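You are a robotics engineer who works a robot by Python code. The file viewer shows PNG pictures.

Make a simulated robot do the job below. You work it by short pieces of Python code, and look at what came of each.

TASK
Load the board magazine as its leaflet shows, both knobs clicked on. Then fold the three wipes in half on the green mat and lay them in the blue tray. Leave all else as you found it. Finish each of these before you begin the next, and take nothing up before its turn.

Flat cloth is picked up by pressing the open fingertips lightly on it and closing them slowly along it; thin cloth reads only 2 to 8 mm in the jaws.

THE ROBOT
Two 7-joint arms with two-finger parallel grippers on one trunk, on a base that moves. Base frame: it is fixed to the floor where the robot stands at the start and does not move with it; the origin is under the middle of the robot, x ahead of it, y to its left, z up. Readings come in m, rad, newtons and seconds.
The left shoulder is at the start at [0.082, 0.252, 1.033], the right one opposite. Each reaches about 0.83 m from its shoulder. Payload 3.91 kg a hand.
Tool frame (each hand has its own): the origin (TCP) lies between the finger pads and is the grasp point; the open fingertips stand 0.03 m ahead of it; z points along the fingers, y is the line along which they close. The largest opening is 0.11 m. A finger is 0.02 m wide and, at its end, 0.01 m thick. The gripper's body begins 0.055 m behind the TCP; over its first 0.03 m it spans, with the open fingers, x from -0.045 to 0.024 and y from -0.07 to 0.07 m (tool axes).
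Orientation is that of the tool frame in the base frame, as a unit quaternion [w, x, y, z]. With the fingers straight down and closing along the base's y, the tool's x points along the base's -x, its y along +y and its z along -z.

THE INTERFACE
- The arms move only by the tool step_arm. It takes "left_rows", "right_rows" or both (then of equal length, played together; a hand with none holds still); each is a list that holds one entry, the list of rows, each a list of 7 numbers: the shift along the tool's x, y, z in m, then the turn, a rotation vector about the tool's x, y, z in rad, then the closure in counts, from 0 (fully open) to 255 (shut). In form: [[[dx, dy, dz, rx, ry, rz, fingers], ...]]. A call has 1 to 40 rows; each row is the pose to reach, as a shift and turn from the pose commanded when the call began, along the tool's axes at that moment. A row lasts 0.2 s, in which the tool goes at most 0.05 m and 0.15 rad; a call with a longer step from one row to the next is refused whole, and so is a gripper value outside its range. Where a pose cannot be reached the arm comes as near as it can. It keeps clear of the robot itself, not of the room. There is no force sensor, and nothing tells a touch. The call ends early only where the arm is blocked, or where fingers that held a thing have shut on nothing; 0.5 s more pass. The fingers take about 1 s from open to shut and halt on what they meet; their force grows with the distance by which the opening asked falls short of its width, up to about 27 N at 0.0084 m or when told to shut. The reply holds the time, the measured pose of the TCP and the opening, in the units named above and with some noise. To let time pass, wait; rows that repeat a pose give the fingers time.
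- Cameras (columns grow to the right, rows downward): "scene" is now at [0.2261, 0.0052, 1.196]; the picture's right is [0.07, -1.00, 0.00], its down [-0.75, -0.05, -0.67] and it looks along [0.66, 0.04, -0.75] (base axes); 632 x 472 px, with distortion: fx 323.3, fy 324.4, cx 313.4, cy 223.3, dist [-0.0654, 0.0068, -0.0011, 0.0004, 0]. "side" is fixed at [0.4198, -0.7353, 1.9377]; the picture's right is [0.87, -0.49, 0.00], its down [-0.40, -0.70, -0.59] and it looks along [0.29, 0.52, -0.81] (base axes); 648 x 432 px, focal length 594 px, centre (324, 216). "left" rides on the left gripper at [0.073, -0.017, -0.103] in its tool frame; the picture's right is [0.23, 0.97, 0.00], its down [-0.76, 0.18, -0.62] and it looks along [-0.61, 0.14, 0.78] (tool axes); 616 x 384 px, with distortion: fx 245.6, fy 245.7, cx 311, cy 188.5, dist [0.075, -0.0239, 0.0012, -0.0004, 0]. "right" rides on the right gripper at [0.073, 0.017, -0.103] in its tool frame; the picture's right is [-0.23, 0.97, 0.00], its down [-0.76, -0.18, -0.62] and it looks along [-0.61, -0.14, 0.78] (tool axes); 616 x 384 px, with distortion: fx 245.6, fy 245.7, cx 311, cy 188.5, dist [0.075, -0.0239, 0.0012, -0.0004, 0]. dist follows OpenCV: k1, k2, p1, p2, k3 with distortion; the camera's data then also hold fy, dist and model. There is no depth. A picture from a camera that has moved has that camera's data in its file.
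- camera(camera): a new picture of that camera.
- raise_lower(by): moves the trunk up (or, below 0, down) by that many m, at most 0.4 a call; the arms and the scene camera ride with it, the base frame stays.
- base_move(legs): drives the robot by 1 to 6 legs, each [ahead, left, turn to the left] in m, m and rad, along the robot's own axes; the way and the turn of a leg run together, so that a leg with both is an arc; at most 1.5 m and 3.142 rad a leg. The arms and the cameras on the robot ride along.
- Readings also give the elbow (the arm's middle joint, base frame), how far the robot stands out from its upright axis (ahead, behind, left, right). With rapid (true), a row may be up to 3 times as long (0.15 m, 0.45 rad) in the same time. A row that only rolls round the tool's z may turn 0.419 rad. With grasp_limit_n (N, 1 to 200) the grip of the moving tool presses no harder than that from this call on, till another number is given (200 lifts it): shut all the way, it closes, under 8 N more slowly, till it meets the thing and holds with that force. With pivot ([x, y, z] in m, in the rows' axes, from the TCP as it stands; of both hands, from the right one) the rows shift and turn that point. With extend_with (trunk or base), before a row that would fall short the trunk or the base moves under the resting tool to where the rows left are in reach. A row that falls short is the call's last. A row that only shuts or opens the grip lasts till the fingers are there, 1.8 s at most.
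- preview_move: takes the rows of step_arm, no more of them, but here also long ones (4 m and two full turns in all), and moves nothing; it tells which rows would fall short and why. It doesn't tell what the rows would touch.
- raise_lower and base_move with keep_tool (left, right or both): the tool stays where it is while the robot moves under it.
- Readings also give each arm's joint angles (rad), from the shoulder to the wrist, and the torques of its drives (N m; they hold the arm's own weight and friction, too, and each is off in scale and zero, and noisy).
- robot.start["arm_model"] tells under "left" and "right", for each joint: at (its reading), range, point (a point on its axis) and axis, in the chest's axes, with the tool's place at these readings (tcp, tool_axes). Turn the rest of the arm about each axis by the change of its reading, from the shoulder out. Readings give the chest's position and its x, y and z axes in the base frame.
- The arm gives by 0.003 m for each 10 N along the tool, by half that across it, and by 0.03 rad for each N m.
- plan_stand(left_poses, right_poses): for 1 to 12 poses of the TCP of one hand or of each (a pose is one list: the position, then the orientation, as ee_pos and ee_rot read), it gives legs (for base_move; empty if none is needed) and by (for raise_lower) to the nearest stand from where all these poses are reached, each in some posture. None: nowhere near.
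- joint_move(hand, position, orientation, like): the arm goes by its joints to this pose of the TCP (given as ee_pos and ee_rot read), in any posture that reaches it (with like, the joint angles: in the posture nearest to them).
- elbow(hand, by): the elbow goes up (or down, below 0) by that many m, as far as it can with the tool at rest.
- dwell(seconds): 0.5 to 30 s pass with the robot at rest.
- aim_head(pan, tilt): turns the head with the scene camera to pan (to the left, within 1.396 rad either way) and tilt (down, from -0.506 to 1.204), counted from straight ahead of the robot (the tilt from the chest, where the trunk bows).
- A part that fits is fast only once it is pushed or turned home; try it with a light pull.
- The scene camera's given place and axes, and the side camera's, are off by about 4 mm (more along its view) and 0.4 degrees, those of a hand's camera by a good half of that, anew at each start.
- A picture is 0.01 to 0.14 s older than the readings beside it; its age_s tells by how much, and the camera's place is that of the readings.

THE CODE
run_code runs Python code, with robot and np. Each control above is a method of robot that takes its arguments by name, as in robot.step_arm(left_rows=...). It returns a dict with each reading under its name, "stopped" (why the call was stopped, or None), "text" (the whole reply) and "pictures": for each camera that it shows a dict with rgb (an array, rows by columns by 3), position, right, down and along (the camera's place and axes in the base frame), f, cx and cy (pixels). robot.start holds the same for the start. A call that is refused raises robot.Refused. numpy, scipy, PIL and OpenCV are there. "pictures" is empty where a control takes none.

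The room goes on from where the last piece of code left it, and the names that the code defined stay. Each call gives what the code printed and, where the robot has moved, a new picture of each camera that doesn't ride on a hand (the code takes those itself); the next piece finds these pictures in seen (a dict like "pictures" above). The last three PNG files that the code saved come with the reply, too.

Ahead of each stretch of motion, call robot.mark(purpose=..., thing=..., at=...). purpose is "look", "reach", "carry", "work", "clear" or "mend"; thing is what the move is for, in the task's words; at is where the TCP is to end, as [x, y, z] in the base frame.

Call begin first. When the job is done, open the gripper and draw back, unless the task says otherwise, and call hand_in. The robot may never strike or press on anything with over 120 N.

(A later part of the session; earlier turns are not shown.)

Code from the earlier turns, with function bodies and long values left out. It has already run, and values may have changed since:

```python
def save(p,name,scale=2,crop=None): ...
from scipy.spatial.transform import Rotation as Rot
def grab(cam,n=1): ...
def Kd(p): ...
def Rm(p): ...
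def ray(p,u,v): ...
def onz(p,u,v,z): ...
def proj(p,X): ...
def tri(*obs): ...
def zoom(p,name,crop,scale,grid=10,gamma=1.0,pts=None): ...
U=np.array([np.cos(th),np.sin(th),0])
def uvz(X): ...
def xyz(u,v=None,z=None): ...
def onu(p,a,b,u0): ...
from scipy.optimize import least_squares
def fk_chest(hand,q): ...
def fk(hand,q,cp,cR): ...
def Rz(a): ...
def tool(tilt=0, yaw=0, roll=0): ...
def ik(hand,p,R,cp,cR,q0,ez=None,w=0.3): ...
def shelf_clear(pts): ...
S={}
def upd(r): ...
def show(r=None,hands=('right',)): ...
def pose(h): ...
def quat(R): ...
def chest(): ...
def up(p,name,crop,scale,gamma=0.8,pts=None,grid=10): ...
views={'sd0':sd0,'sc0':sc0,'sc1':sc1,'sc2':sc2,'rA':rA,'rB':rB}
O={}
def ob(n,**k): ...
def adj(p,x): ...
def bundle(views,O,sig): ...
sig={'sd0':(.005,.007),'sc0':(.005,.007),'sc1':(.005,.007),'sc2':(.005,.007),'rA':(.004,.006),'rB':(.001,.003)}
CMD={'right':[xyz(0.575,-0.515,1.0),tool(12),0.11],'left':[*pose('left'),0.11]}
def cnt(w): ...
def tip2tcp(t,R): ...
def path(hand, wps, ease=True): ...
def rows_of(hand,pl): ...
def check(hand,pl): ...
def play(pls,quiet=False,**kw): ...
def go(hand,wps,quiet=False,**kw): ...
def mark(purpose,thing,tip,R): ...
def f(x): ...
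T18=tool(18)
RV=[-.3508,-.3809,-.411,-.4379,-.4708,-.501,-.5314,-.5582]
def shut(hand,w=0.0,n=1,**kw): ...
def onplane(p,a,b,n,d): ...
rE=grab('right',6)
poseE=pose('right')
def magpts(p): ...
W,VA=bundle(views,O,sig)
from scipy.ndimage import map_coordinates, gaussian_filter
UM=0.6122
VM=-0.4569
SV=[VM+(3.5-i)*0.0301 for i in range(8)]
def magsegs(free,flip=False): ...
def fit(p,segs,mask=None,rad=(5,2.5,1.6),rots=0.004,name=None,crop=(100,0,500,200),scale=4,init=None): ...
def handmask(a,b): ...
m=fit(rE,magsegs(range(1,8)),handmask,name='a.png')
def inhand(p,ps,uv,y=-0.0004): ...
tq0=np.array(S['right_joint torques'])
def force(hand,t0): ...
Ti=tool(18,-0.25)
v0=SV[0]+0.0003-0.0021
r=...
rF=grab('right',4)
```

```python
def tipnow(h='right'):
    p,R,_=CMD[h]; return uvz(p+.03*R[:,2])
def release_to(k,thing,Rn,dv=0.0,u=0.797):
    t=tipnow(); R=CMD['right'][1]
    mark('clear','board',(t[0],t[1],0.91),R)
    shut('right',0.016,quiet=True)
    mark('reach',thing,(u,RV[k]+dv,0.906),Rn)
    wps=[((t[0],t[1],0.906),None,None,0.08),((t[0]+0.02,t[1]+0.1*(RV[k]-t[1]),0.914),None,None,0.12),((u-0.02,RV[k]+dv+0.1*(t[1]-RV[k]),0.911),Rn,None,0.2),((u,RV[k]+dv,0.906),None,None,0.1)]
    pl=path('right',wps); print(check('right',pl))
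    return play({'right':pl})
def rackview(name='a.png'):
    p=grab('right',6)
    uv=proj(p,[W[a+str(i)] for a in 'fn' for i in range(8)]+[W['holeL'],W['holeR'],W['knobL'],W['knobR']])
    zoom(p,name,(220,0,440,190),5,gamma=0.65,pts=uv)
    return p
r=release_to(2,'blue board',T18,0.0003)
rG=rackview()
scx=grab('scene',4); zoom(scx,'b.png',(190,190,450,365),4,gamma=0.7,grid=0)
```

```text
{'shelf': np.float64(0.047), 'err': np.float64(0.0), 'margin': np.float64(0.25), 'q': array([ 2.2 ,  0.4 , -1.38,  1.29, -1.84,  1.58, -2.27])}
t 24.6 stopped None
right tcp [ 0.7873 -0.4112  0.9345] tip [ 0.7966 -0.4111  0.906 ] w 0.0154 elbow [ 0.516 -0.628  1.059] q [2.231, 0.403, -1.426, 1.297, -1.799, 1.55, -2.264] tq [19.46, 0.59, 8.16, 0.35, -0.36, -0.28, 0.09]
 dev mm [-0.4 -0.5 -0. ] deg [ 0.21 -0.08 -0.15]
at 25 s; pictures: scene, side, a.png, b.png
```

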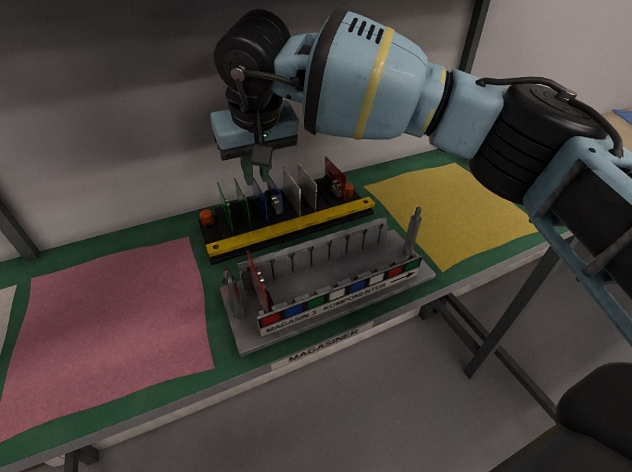

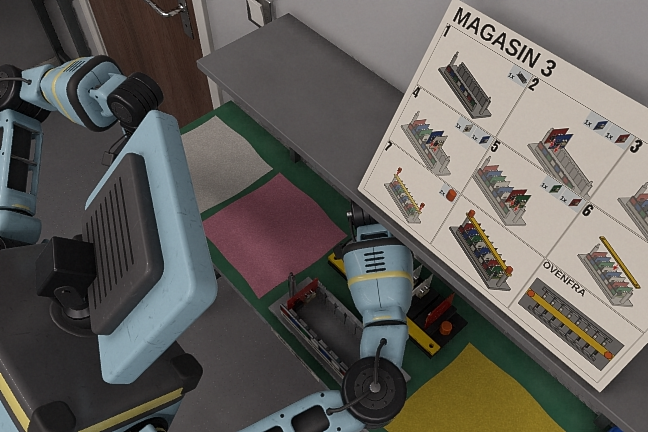

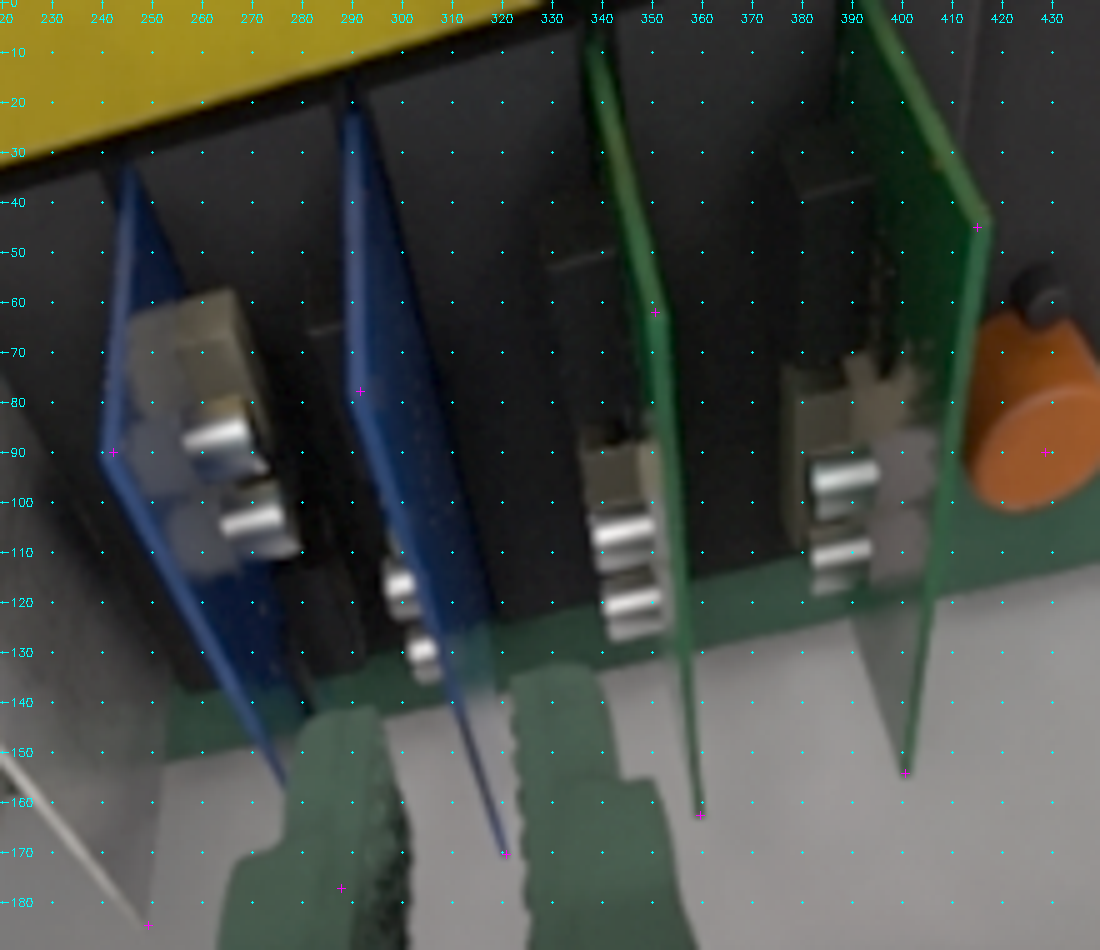

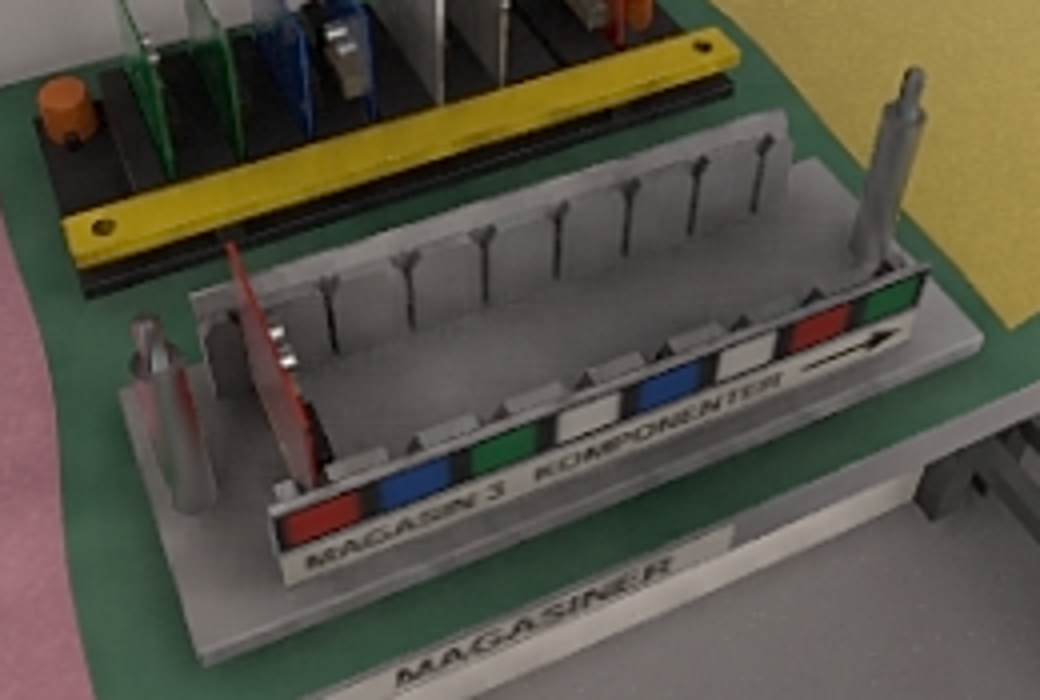

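```python
def pick_carry(k,i,thing,dvp=0.001,dvs=-0.0015,free=None):
    v=RV[k]+dvp; vs=SV[i]+dvs
    mark('reach',thing,(0.797,v,0.877),T18)
    go('right',[((0.797,v,0.877),None,None,0.06)],quiet=True)
    r=shut('right'); 
    if S['right_grip_width']>0.004: print('odd width'); return None
    wps=[((0.797,v,0.885),None,None,0.04),((0.797,v,0.903),None,None,0.09),((0.752,v,0.918),None,None,0.125),((0.706,v,0.932),None,None,0.125)]
    if v>vs+0.005 and i>0: wps+=[((0.703,vs,0.933),None,None,0.16)]
    wps+=[((0.64,vs+0.15*min(v-vs,0),0.934),Ti,None,0.17),((UM+0.0003,vs,0.934),None,None,0.09)]
    pl=path('right',wps); c=check('right',pl); print(c)
    mark('carry',thing,wps[-1][0],Ti)
    r=play({'right':pl})
    return slotview(i)
def slotview(i):
    p=grab('right',6); ps=pose('right')
    m=fit(p,magsegs(range(i+1,8)),lambda a,b: handmask(a,b) or (a>300 and b>8),name=None)
    sl=[m((UM+du,SV[i],.865)) for du in(-.04,0,.04)]
    pt,Rt=ps
    bd=[uvz(pt+Rt@np.array(c)) for c in BC]
    print('slot',np.round(np.array(sl)*1000,1).tolist()); print('board',np.round(np.array(bd)*1000,1).tolist())
    zoom(p,'a.png',(200,0,400,180),5,gamma=0.7,grid=20,pts=proj(p,[xyz(b) for b in bd]+[xyz(m((UM+s*.0355,SV[j],z))) for j in range(8) for s,z in((1,.863),(1,.829),(-1,.868))]))
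    return p,ps,np.array(sl),np.array(bd)
# board corners in the tool frame, from the first board (near bottom, far bottom, near top)
pE,RE=poseE
BC=[RE.T@(xyz(c)-pE) for c in((.5728,-.3515,.881),(.6528,-.3515,.881),(.5728,-.3512,.952))]
print(np.round(BC,4))
res=pick_carry(2,1,'blue board')
```

```text
[[ 0.0545 -0.0001  0.0677]
 [-0.0215 -0.0001  0.0926]
 [ 0.0324 -0.0001  0.0002]]
t 26.4 stopped None
right tcp [ 0.7876 -0.4095  0.9055] tip [ 0.7968 -0.4096  0.877 ] w 0.0005 elbow [ 0.516 -0.629  1.045] q [2.187, 0.405, -1.447, 1.311, -1.829, 1.511, -2.25] tq [19.22, 1.36, 8.37, 0.01, -0.47, -0.02, 0.03]
 dev mm [-0.1  0.5 -0. ] deg [-0.14  0.08 -0.08]
{'shelf': np.float64(0.032), 'err': np.float64(0.0), 'margin': np.float64(0.16), 'q': array([ 2.17,  0.54, -1.22,  2.03, -1.73,  1.85, -1.72])}
t 29.0 stopped None
right tcp [ 0.6028 -0.3832  0.9623] tip [ 0.6121 -0.3834  0.9338] w 0.0005 elbow [ 0.492 -0.679  1.077] q [2.292, 0.567, -1.367, 2.033, -1.667, 1.738, -1.705] tq [15.1, 0.19, 8.37, -1.55, -0.26, -0.02, 0.02]
 dev mm [-0.4 -0.  -0.2] deg [-0.39 -0.01  0.24]
n 104 in 101 rms 0.23 rot [0.8  0.29 0.62]
slot [[573.1, -383.1, 862.5], [613.1, -383.6, 862.7], [653.1, -384.0, 862.9]]
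board [[571.9, -383.8, 881.1], [651.9, -383.8, 880.9], [572.1, -383.3, 952.1]]
at 29 s; pictures: scene, side, a.png
```

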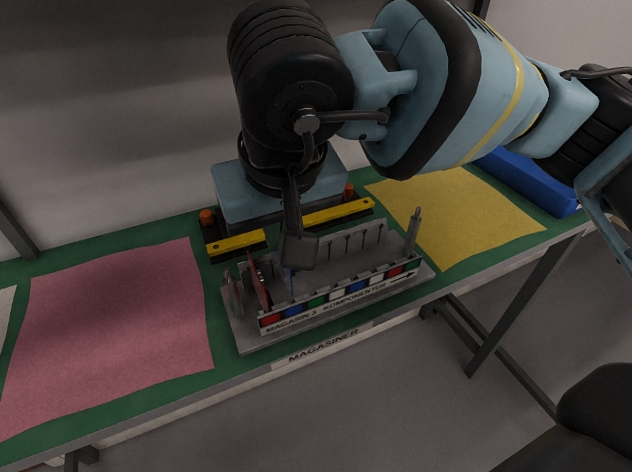

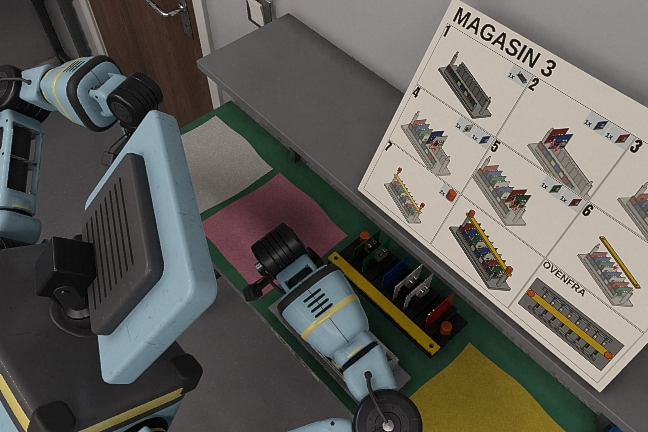

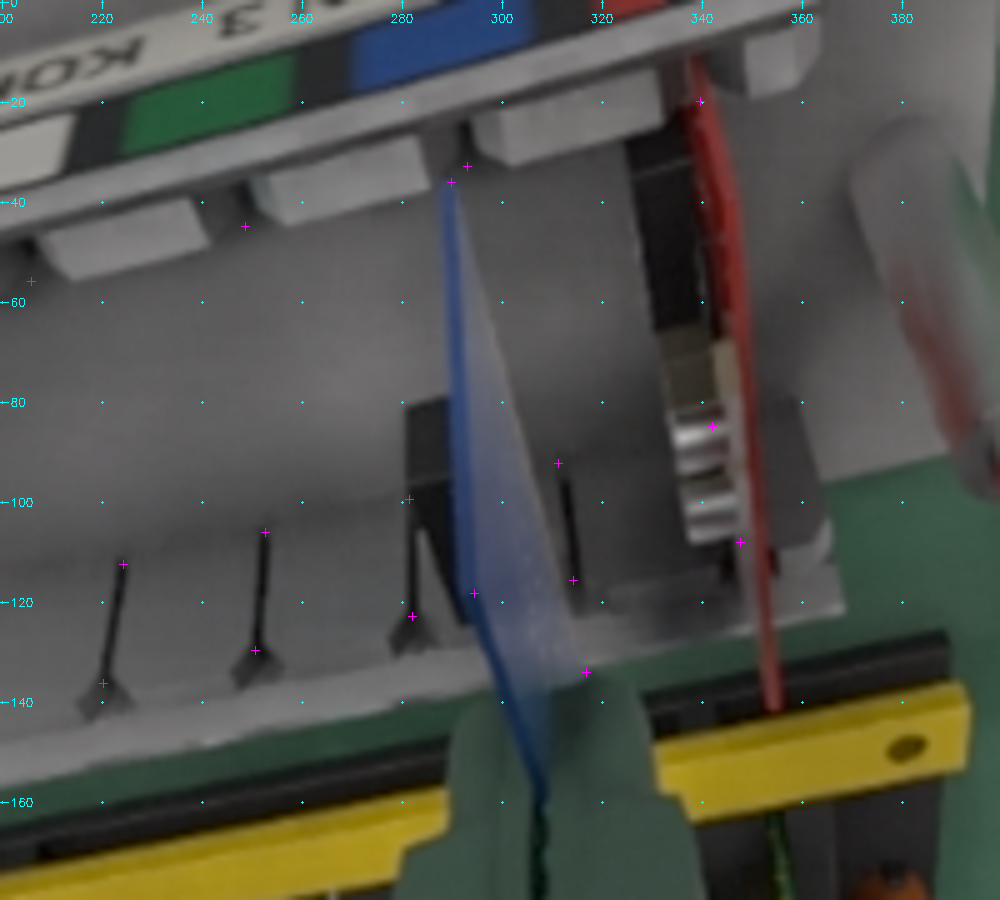

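```python
def insert(res,thing,zend=0.880,du=None,R=None):
    p,ps,sl,bd=res; t=tipnow()
    bc=(bd[0]+bd[1])/2
    du_=(sl[1][0]-bc[0])*0.5 if du is None else du
    dv=sl[1][1]-bc[1]
    pt,Rt=ps; dev=uvz(pt-CMD['right'][0])
    u=t[0]+du_+0.5*dev[0]; v=t[1]+dv+0.5*dev[1]; print('corr',round(u-t[0],4),round(v-t[1],4))
    mark('carry',thing,(u,v,zend),CMD['right'][1])
    r=go('right',[((u,v,t[2]-0.005),R,None,0.04),((u,v,t[2]-0.02),None,None,0.03),((u,v,zend+0.006),None,None,0.05),((u,v,zend),None,None,0.02)])
    d=uvz(pose('right')[0]-CMD['right'][0])
    p=grab('right',3); zoom(p,'c.png',(220,0,400,200),3,gamma=0.7,grid=0)
    return (not r['stopped']) and abs(d[2])<0.002
if insert(res,'blue board'):
    release_to(1,'green board',T18,0.001); rackview()
```

```text
corr 0.0004 0.0002
t 31.1 stopped None
right tcp [ 0.6038 -0.383   0.9091] tip [ 0.6132 -0.3829  0.8806] w 0.0005 elbow [ 0.493 -0.684  1.047] q [2.196, 0.586, -1.426, 2.079, -1.784, 1.667, -1.679] tq [13.53, 0.11, 7.54, -0.67, -0.38, -0.04, 0.02]
 dev mm [ 0.2 -0.1  0.6] deg [ 0.21 -0.08  0.1 ]
{'shelf': np.float64(0.047), 'err': np.float64(0.0), 'margin': np.float64(0.25), 'q': array([ 2.18,  0.32, -1.34,  1.25, -1.88,  1.61, -2.25])}
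t 34.0 stopped None
right tcp [ 0.7877 -0.3796  0.9342] tip [ 0.7968 -0.3797  0.9056] w 0.0154 elbow [ 0.523 -0.602  1.062] q [2.239, 0.321, -1.44, 1.241, -1.798, 1.553, -2.238] tq [19.88, 0.71, 7.77, -0.13, -0.23, -0.06, 0.05]
 dev mm [-0.   0.3 -0.3] deg [-0.11  0.3  -0.08]
at 34 s; pictures: scene, side, c.png, a.png
```

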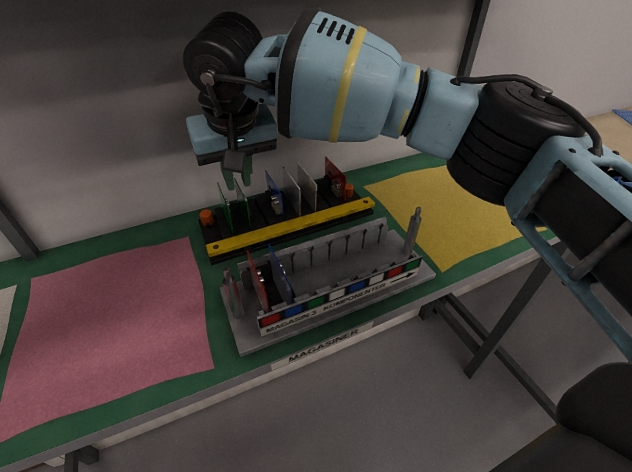

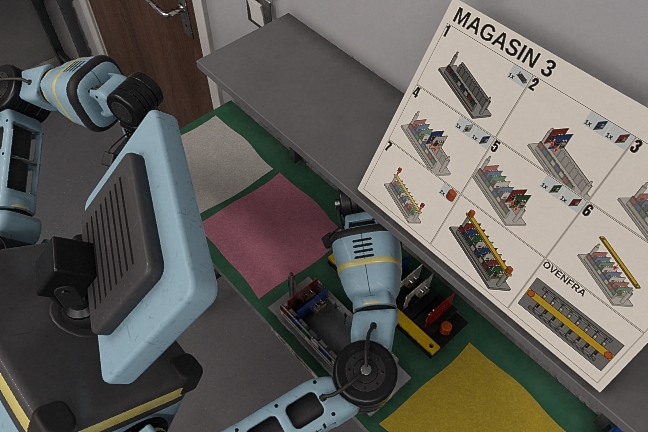

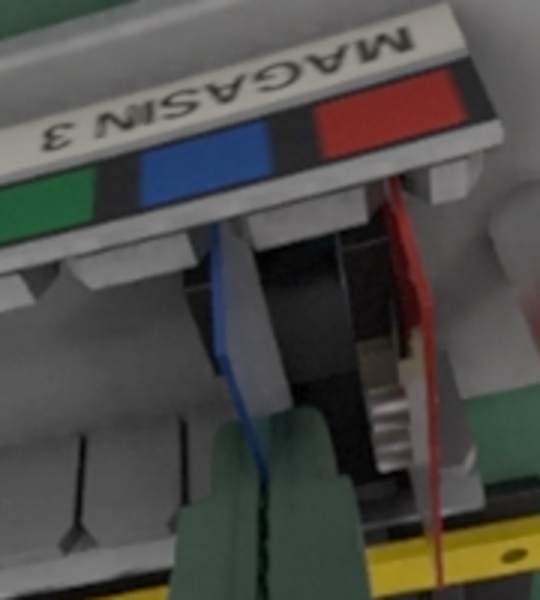

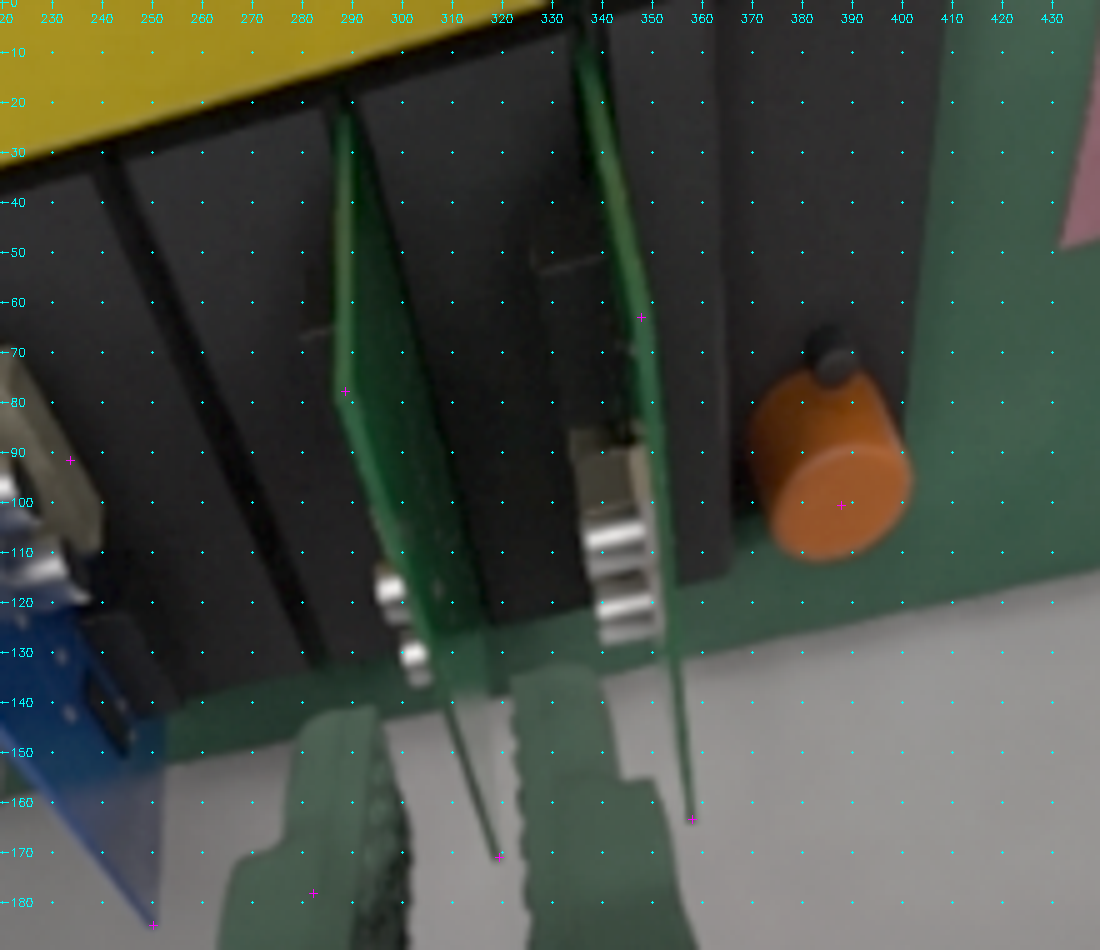

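```python
res=pick_carry(1,2,'green board',dvp=0.001,dvs=-0.0013)
```

```text
t 35.5 stopped None
right tcp [ 0.7881 -0.3795  0.9052] tip [ 0.7973 -0.3796  0.8766] w 0.0007 elbow [ 0.524 -0.605  1.048] q [2.196, 0.332, -1.459, 1.264, -1.827, 1.51, -2.218] tq [18.84, 0.33, 8.12, 0.24, -0.32, -0.11, 0.04]
 dev mm [ 0.4  0.4 -0.3] deg [-0.11  0.19 -0.2 ]
{'shelf': np.float64(0.028), 'err': np.float64(0.0), 'margin': np.float64(0.19), 'q': array([ 2.18,  0.64, -1.23,  2.07, -1.71,  1.82, -1.76])}
t 38.3 stopped None
right tcp [ 0.603  -0.4136  0.9622] tip [ 0.6123 -0.4138  0.9337] w 0.0005 elbow [ 0.476 -0.706  1.076] q [2.281, 0.661, -1.363, 2.073, -1.663, 1.724, -1.754] tq [14.88, -0.8, 8.39, -1.46, -0.28, 0.05, 0.02]
 dev mm [-0.3 -0.6 -0.3] deg [-0.24 -0.03  0.03]
n 86 in 86 rms 0.2 rot [0.77 0.47 0.63]
slot [[573.0, -412.8, 862.7], [613.0, -413.3, 863.1], [653.0, -413.7, 863.4]]
board [[572.1, -413.9, 881.0], [652.1, -414.3, 880.8], [572.3, -413.7, 952.0]]
at 38 s; pictures: scene, side, a.png
```

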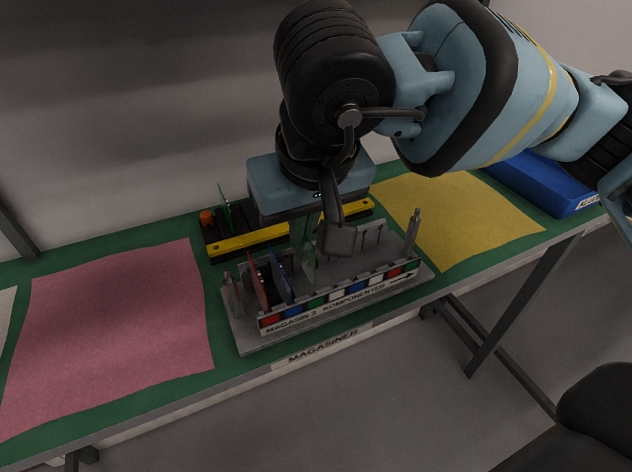

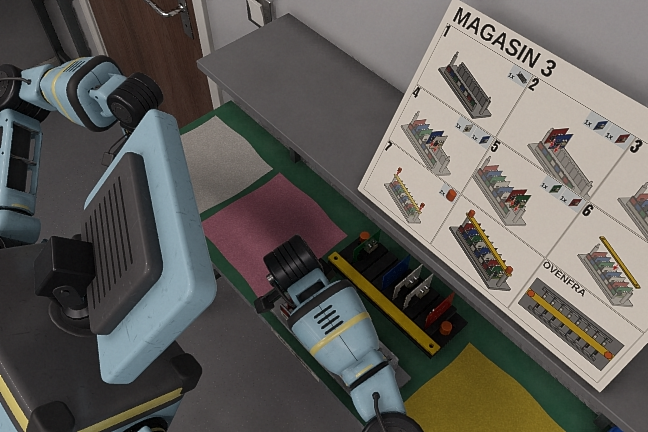

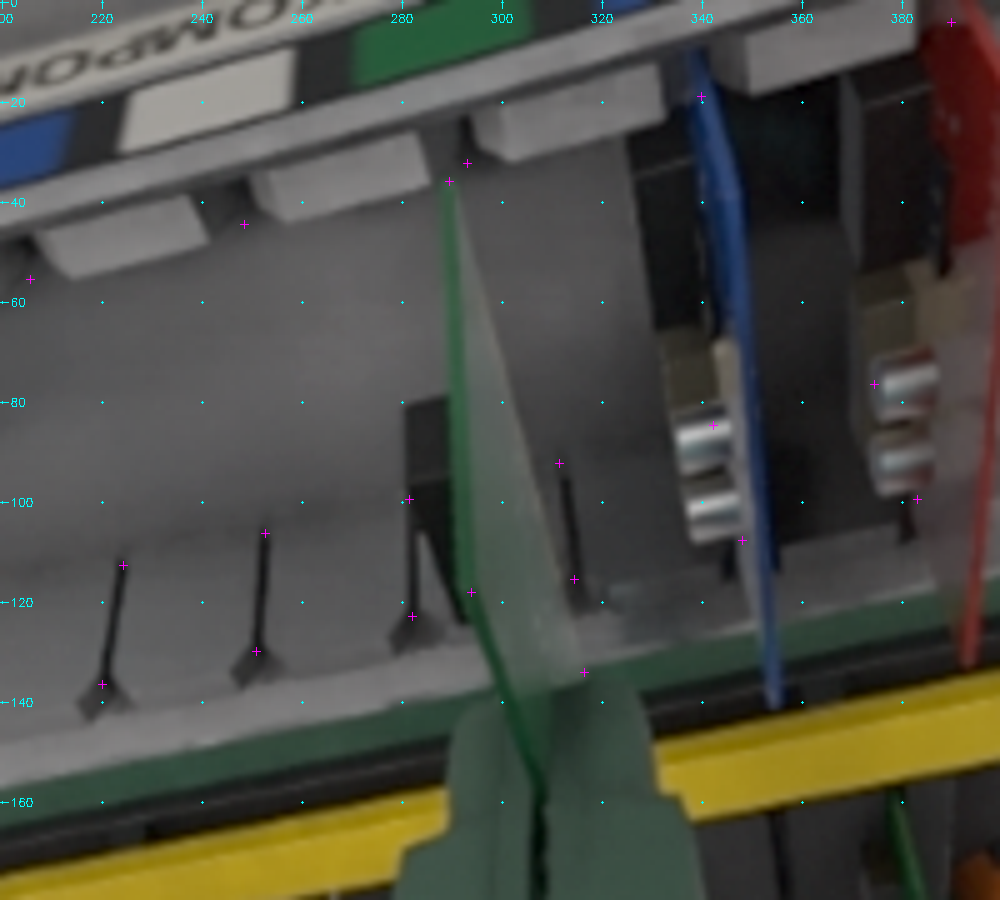

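```python
if insert(res,'green board'):
    release_to(4,'white board',T18,0.001); rackview()
```

```text
corr 0.0003 0.0005
t 40.4 stopped None
right tcp [ 0.6038 -0.4121  0.909 ] tip [ 0.6131 -0.4122  0.8805] w 0.0005 elbow [ 0.477 -0.71   1.047] q [2.185, 0.672, -1.422, 2.112, -1.78, 1.66, -1.731] tq [13.87, 0.18, 7.93, -0.34, -0.23, -0.03, 0.06]
 dev mm [0.3 0.4 0.5] deg [-0.14  0.08  0.17]
{'shelf': np.float64(0.047), 'err': np.float64(0.0), 'margin': np.float64(0.27), 'q': array([ 2.18,  0.52, -1.35,  1.34, -1.84,  1.58, -2.36])}
t 43.5 stopped None
right tcp [ 0.7872 -0.4696  0.9342] tip [ 0.7964 -0.4696  0.9057] w 0.0154 elbow [ 0.5   -0.669  1.058] q [2.229, 0.532, -1.429, 1.347, -1.78, 1.538, -2.342] tq [19.18, 0.34, 8.34, 0.36, -0.35, -0.24, 0.11]
 dev mm [-0.6  0.2 -0.3] deg [-0.02  0.06 -0.07]
at 44 s; pictures: scene, side, c.png, a.png
```

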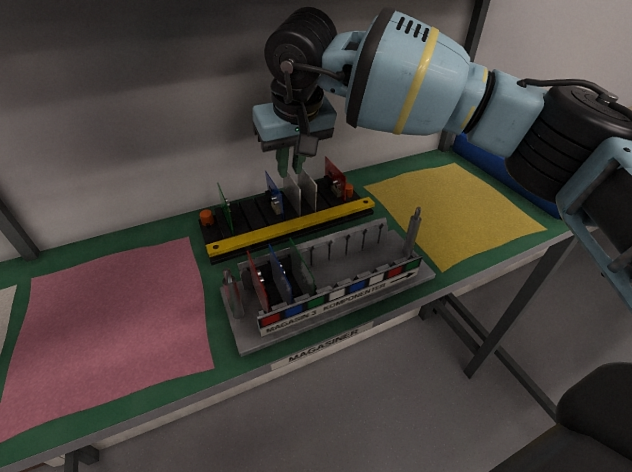

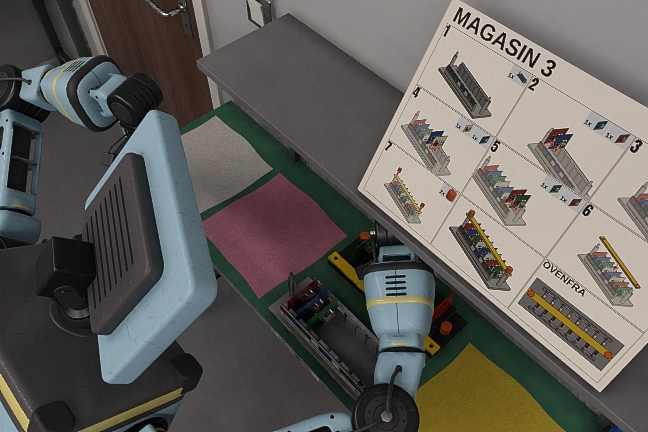

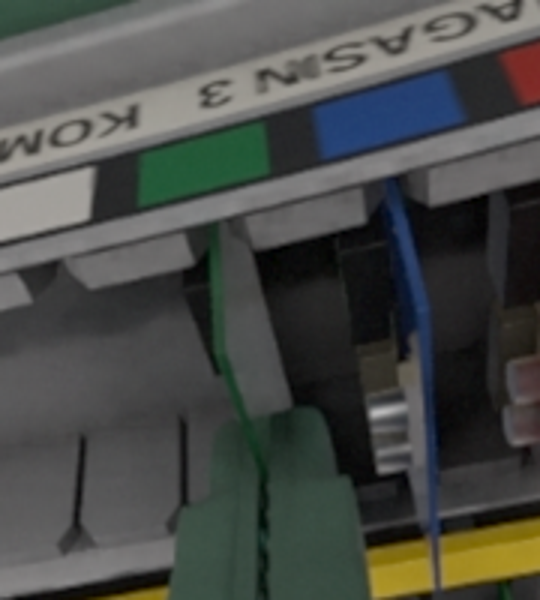

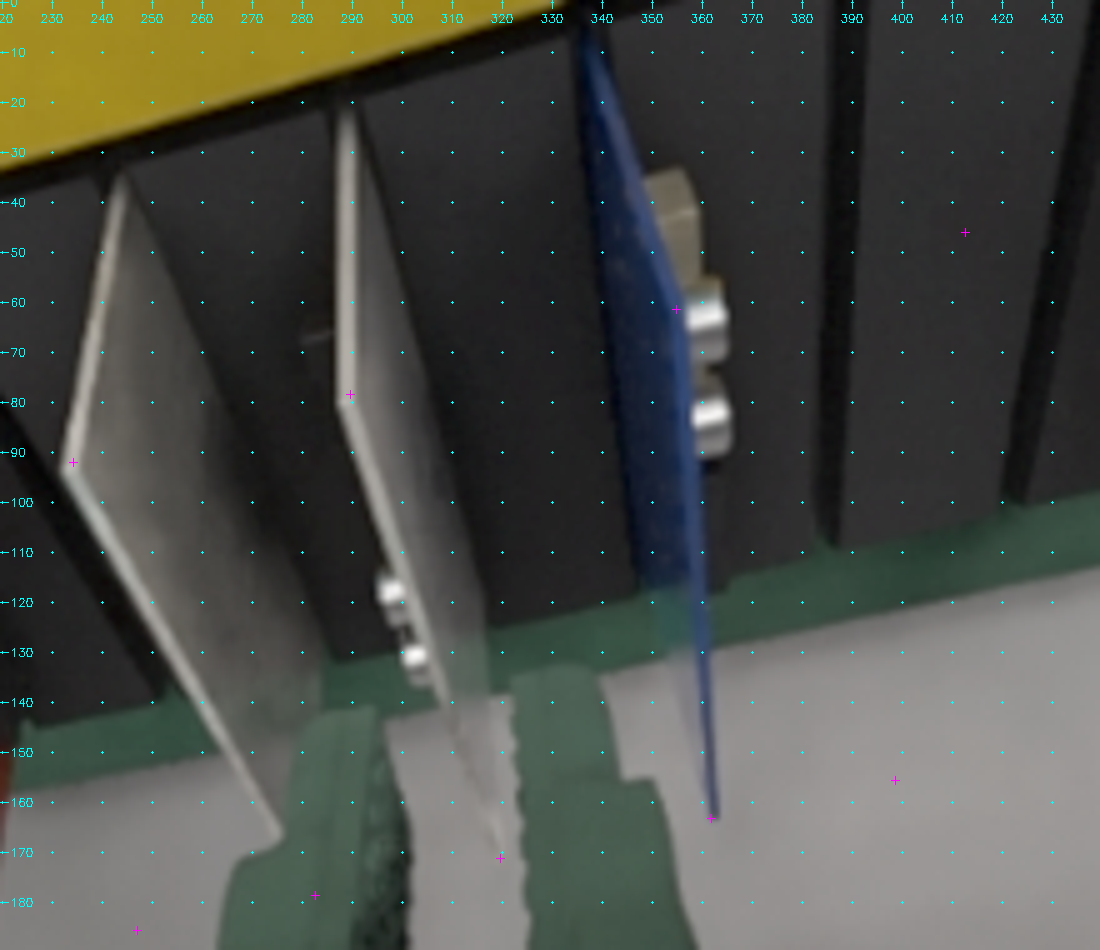

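```python
res=pick_carry(4,3,'white board',dvp=0.001,dvs=-0.0009)
```

```text
t 45.1 stopped None
right tcp [ 0.7871 -0.4695  0.9049] tip [ 0.7963 -0.4695  0.8764] w 0.0005 elbow [ 0.499 -0.671  1.044] q [2.182, 0.543, -1.445, 1.368, -1.81, 1.492, -2.327] tq [18.59, 0.77, 8.54, 0.09, -0.35, -0.09, 0.03]
 dev mm [-0.6  0.3 -0.6] deg [-0.02  0.06 -0.07]
{'shelf': np.float64(0.032), 'err': np.float64(0.0), 'margin': np.float64(0.19), 'q': array([ 2.16,  0.72, -1.21,  2.1 , -1.7 ,  1.82, -1.82])}
t 47.8 stopped None
right tcp [ 0.6028 -0.4433  0.9622] tip [ 0.6121 -0.4434  0.9337] w 0.0005 elbow [ 0.459 -0.731  1.072] q [2.288, 0.75, -1.358, 2.101, -1.648, 1.716, -1.813] tq [13.73, -0.88, 8.37, -1.6, -0.27, 0.01, 0.02]
 dev mm [-0.4 -0.6 -0.3] deg [-0.13 -0.04  0.05]
n 68 in 68 rms 0.19 rot [0.64 0.48 0.67]
slot [[572.5, -442.6, 863.2], [612.5, -443.0, 863.5], [652.5, -443.5, 863.9]]
board [[572.0, -443.5, 881.0], [652.0, -443.8, 880.8], [572.1, -443.4, 952.0]]
at 48 s; pictures: scene, side, a.png
```

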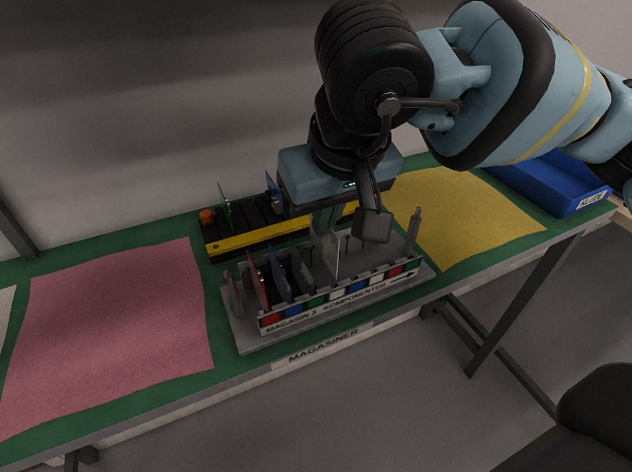

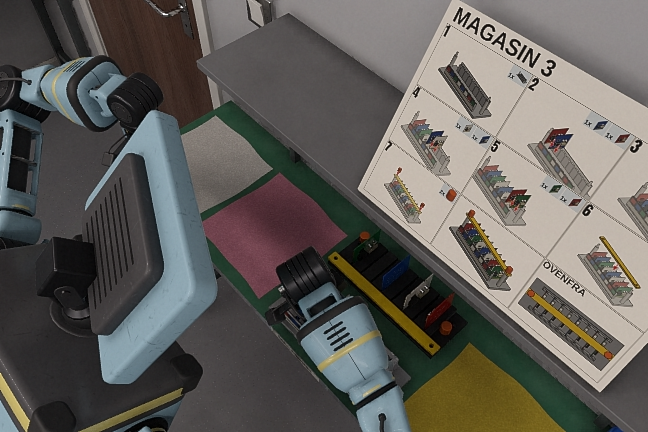

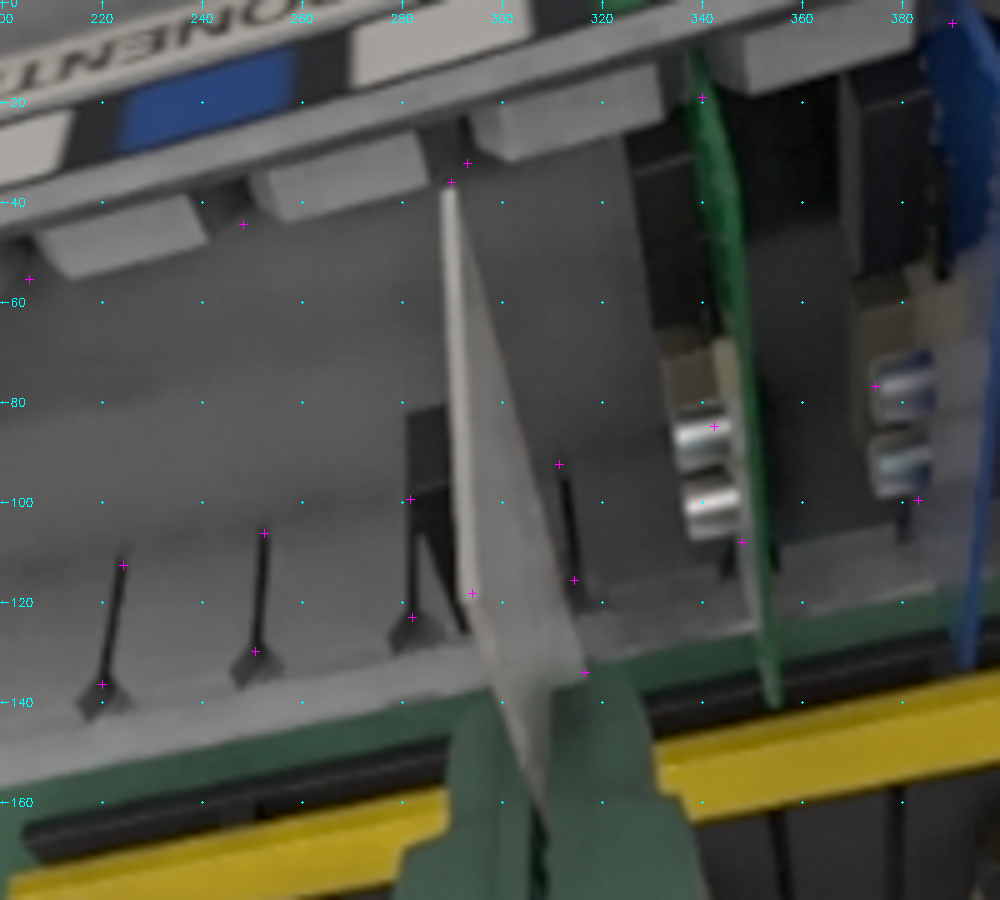

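```python
scw=grab('scene',2); sdw=grab('side',2)
cp,cR=chest(); _,_,pp,ax=fk('right',S['right_joint angles'],cp,cR)
def circ(c,a,r,n=16):
    e1=np.cross(a,[0.3,0.5,0.8]); e1/=np.linalg.norm(e1); e2=np.cross(a,e1)
    return [c+r*(np.cos(t)*e1+np.sin(t)*e2) for t in np.linspace(0,2*np.pi,n,endpoint=False)]
C=circ(pp[5]+0.035*ax[5],ax[5],0.045)+circ(pp[5]-0.035*ax[5],ax[5],0.045)+circ(pp[4],ax[4],0.062)
zoom(adj(scw,np.array([*xyz(.0048,-.0013,-.0034),0,0,0])),'a.png',(260,0,632,260),3,gamma=0.6,grid=0,pts=proj(scw,C))
zoom(sdw,'b.png',(240,220,440,432),4,gamma=0.6,grid=0,pts=proj(VA['sd0'],C))
print(uvz(pp).round(3))
for a,b in [(0,134),(200,122),(340,116)]:
    print(uvz(onu(VA['sc1'],a,b,0.652)).round(4))
print(uvz(onz(VA['sd0'],300,148,1.236)).round(3),uvz(onz(VA['sd0'],500,322,1.236)).round(3))
ok=insert(res,'white board',zend=0.8796); print(ok)
```

```text
[[ 0.2   -0.454  1.033]
 [ 0.2   -0.524  1.033]
 [ 0.272 -0.592  1.042]
 [ 0.459 -0.731  1.072]
 [ 0.506 -0.643  1.099]
 [ 0.545 -0.442  1.143]
 [ 0.562 -0.443  1.09 ]]
[ 0.652  -0.1311  1.2168]
[ 0.652  -0.3557  1.2155]
[ 0.652  -0.6882  1.2149]
[ 0.664 -0.304  1.236] [ 0.656 -0.712  1.236]
corr 0.0001 0.0003
t 49.8 stopped None
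right tcp [ 0.603  -0.442   0.9084] tip [ 0.6123 -0.4421  0.8799] w 0.0005 elbow [ 0.459 -0.734  1.044] q [2.189, 0.766, -1.414, 2.145, -1.768, 1.648, -1.789] tq [12.94, 0.41, 7.55, -0.37, -0.4, -0.19, 0.11]
 dev mm [-0.3  0.5  0.3] deg [-0.23  0.09  0.03]
True
at 50 s; pictures: scene, side, a.png, b.png, c.png
```

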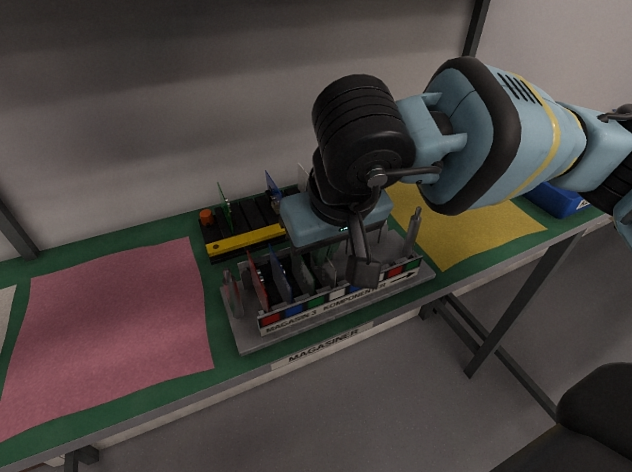

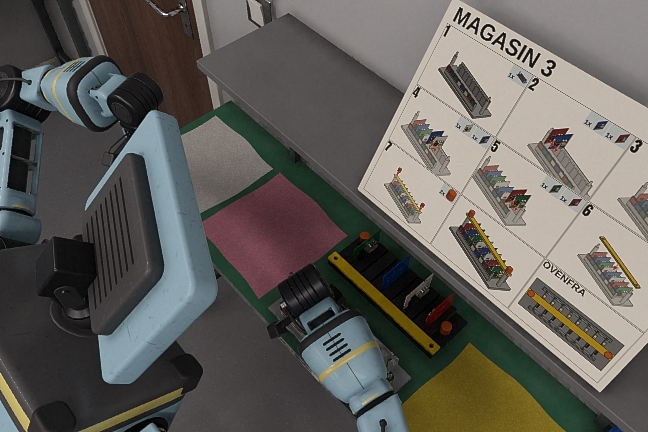

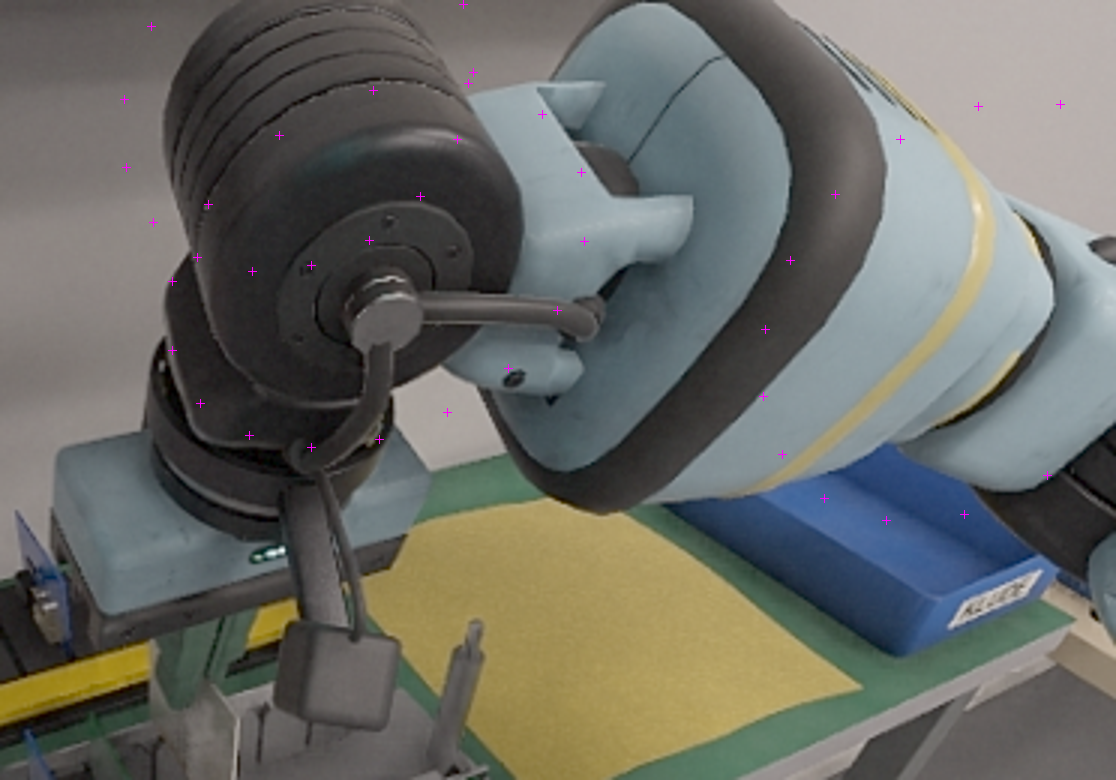

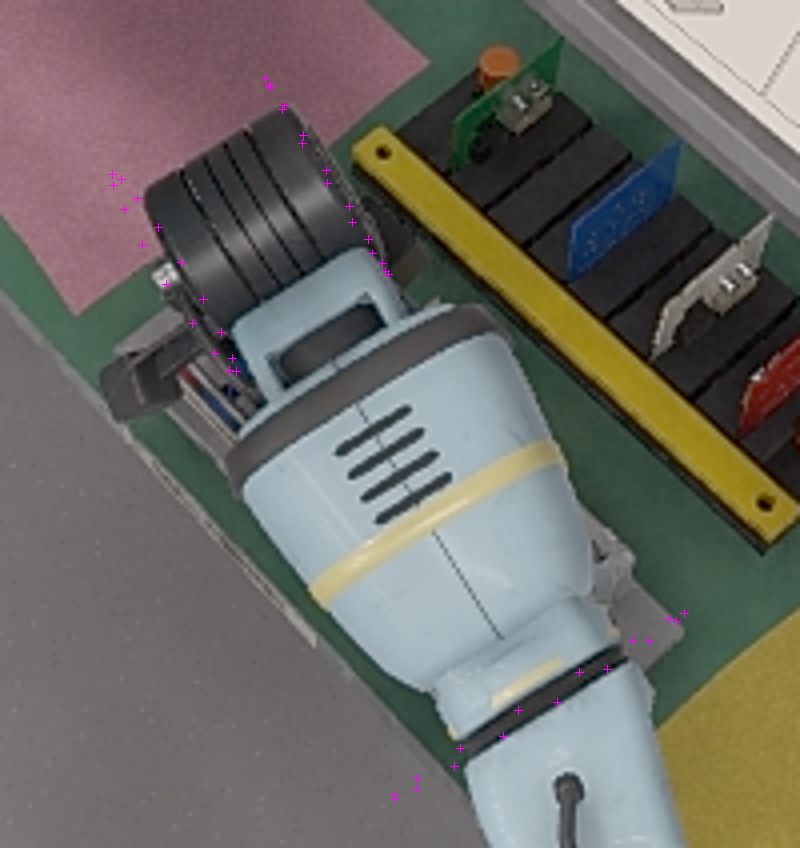

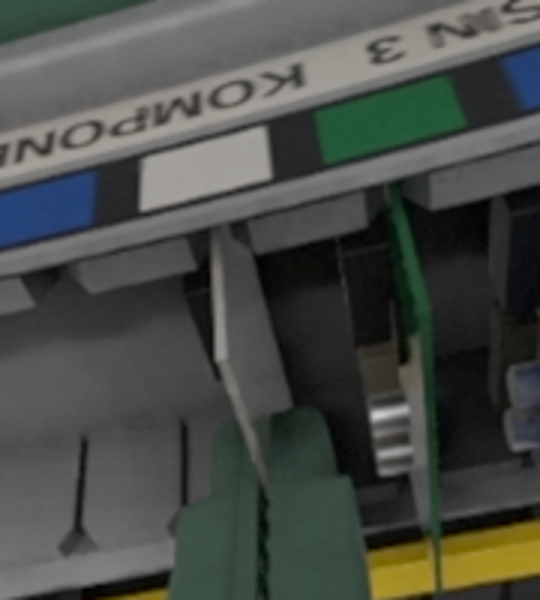

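```python
T0=tool(0)
release_to(3,'blue board',T0,-0.0010,u=0.7973); rH=rackview(); poseH=pose('right')
```

```text
{'shelf': np.float64(0.038), 'err': np.float64(0.0), 'margin': np.float64(0.13), 'q': array([ 2.16,  0.22, -1.15,  0.82, -1.87,  1.87, -2.59])}
t 52.7 stopped None
right tcp [ 0.7974 -0.4392  0.9356] tip [ 0.7974 -0.4392  0.9056] w 0.0154 elbow [ 0.527 -0.578  1.071] q [2.267, 0.248, -1.443, 0.824, -1.6, 1.751, -2.564] tq [20.23, -0.36, 5.75, 0.17, -0.12, -0.03, 0.11]
 dev mm [ 0.1 -0.3 -0.4] deg [ 0.    0.   -0.22]
at 53 s; pictures: scene, side, a.png
```

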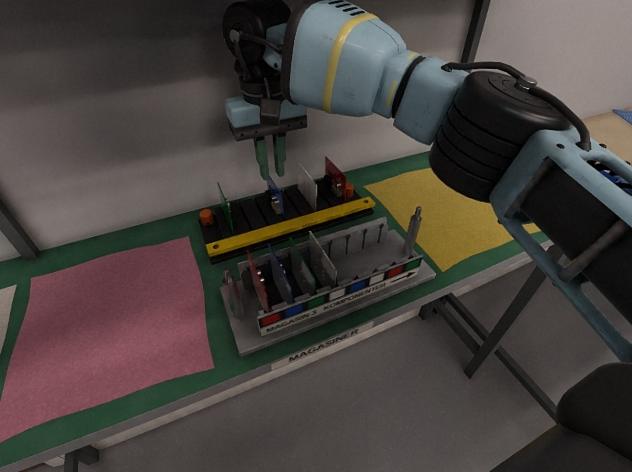

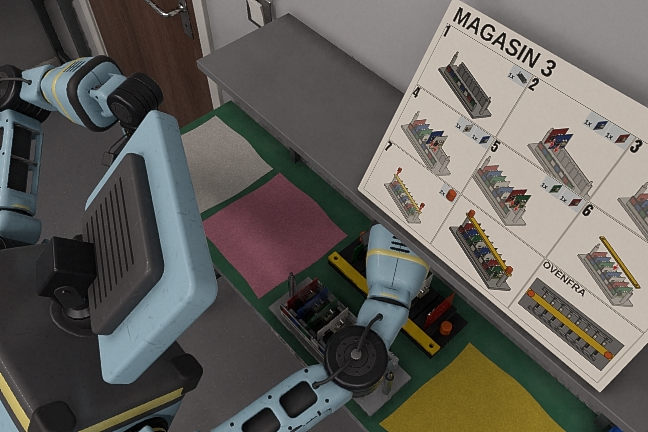

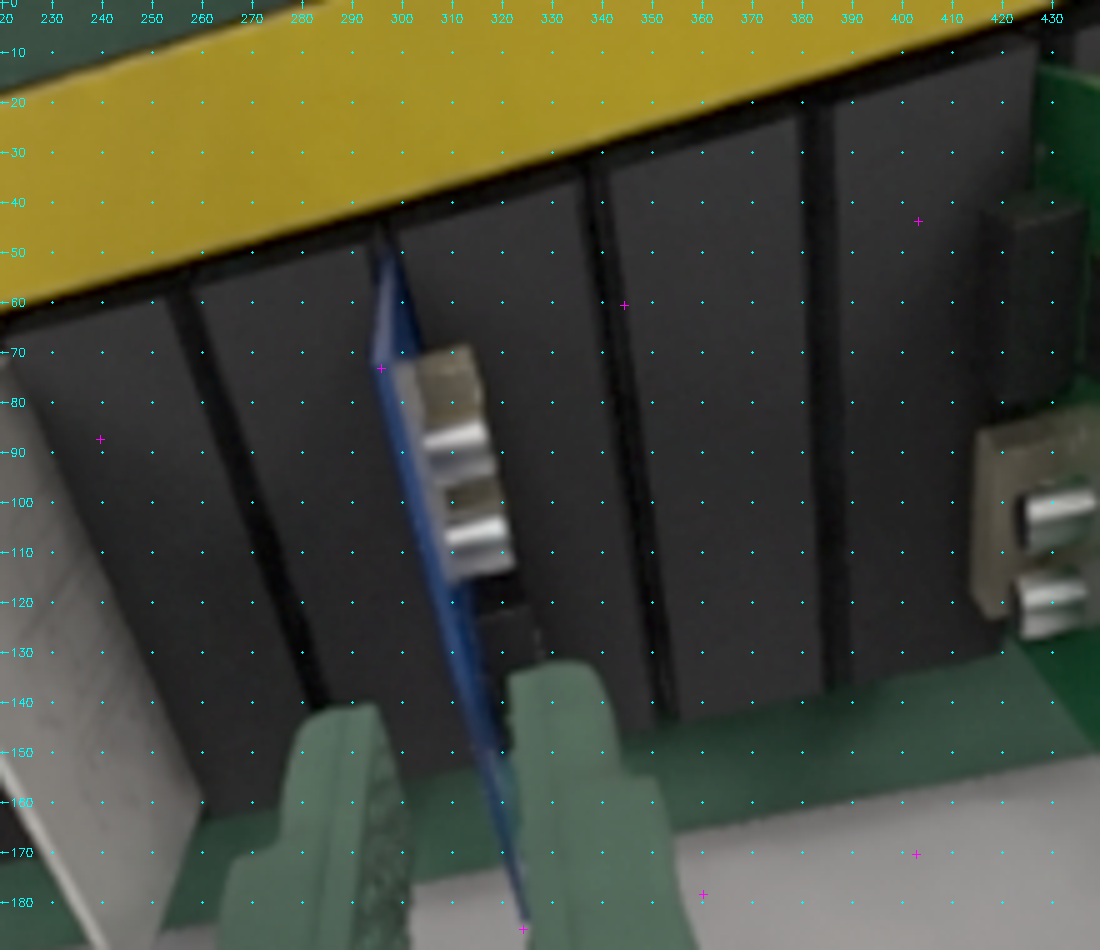

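```python
TF=tool(0,-180.2)
v=-0.4392
mark('reach','blue board',(0.7973,v,0.875),T0)
go('right',[((0.7973,v,0.875),None,None,0.06)],quiet=True)
r=shut('right')
vs=SV[4]-0.0006
wps=[((0.7973,v,0.883),None,None,0.04),((0.7973,v,0.902),None,None,0.1),((0.757,v,0.904),tool(0,-90),None,0.1),((0.712,-0.452,0.912),TF,None,0.1),((0.705,vs,0.929),None,None,0.1),((0.64,vs,0.930),None,None,0.12),((UM,vs,0.930),None,None,0.08)]
pl=path('right',wps); print(len(pl),check('right',pl))
pv=robot.preview_move(right_rows=[rows_of('right',pl)]); print(pv['text'])
```

```text
t 54.3 stopped None
right tcp [ 0.7975 -0.4392  0.9049] tip [ 0.7976 -0.4393  0.8749] w 0.0005 elbow [ 0.527 -0.585  1.055] q [2.218, 0.265, -1.454, 0.862, -1.616, 1.705, -2.548] tq [20.62, 0.72, 6.45, 0.7, -0.16, 0.07, 0.09]
 dev mm [ 0.2 -0.  -0.1] deg [-0.01 -0.11 -0.1 ]
35 {'shelf': np.float64(0.019), 'err': np.float64(0.0), 'margin': np.float64(0.13), 'q': array([ 2.21,  0.73, -1.28,  1.86, -1.44,  1.87,  1.15])}
right hand would fall short: row 28, 29, 30, 31, 32, 33, 34, 35 (row 28: joint 7 at its end (1 is at the shoulder); short by 0.001 m and 2.374 rad; another posture of the arm reaches the last pose; with extend_with the robot looks for a place from which the rows are in reach)
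at 54 s; pictures: scene, side
```

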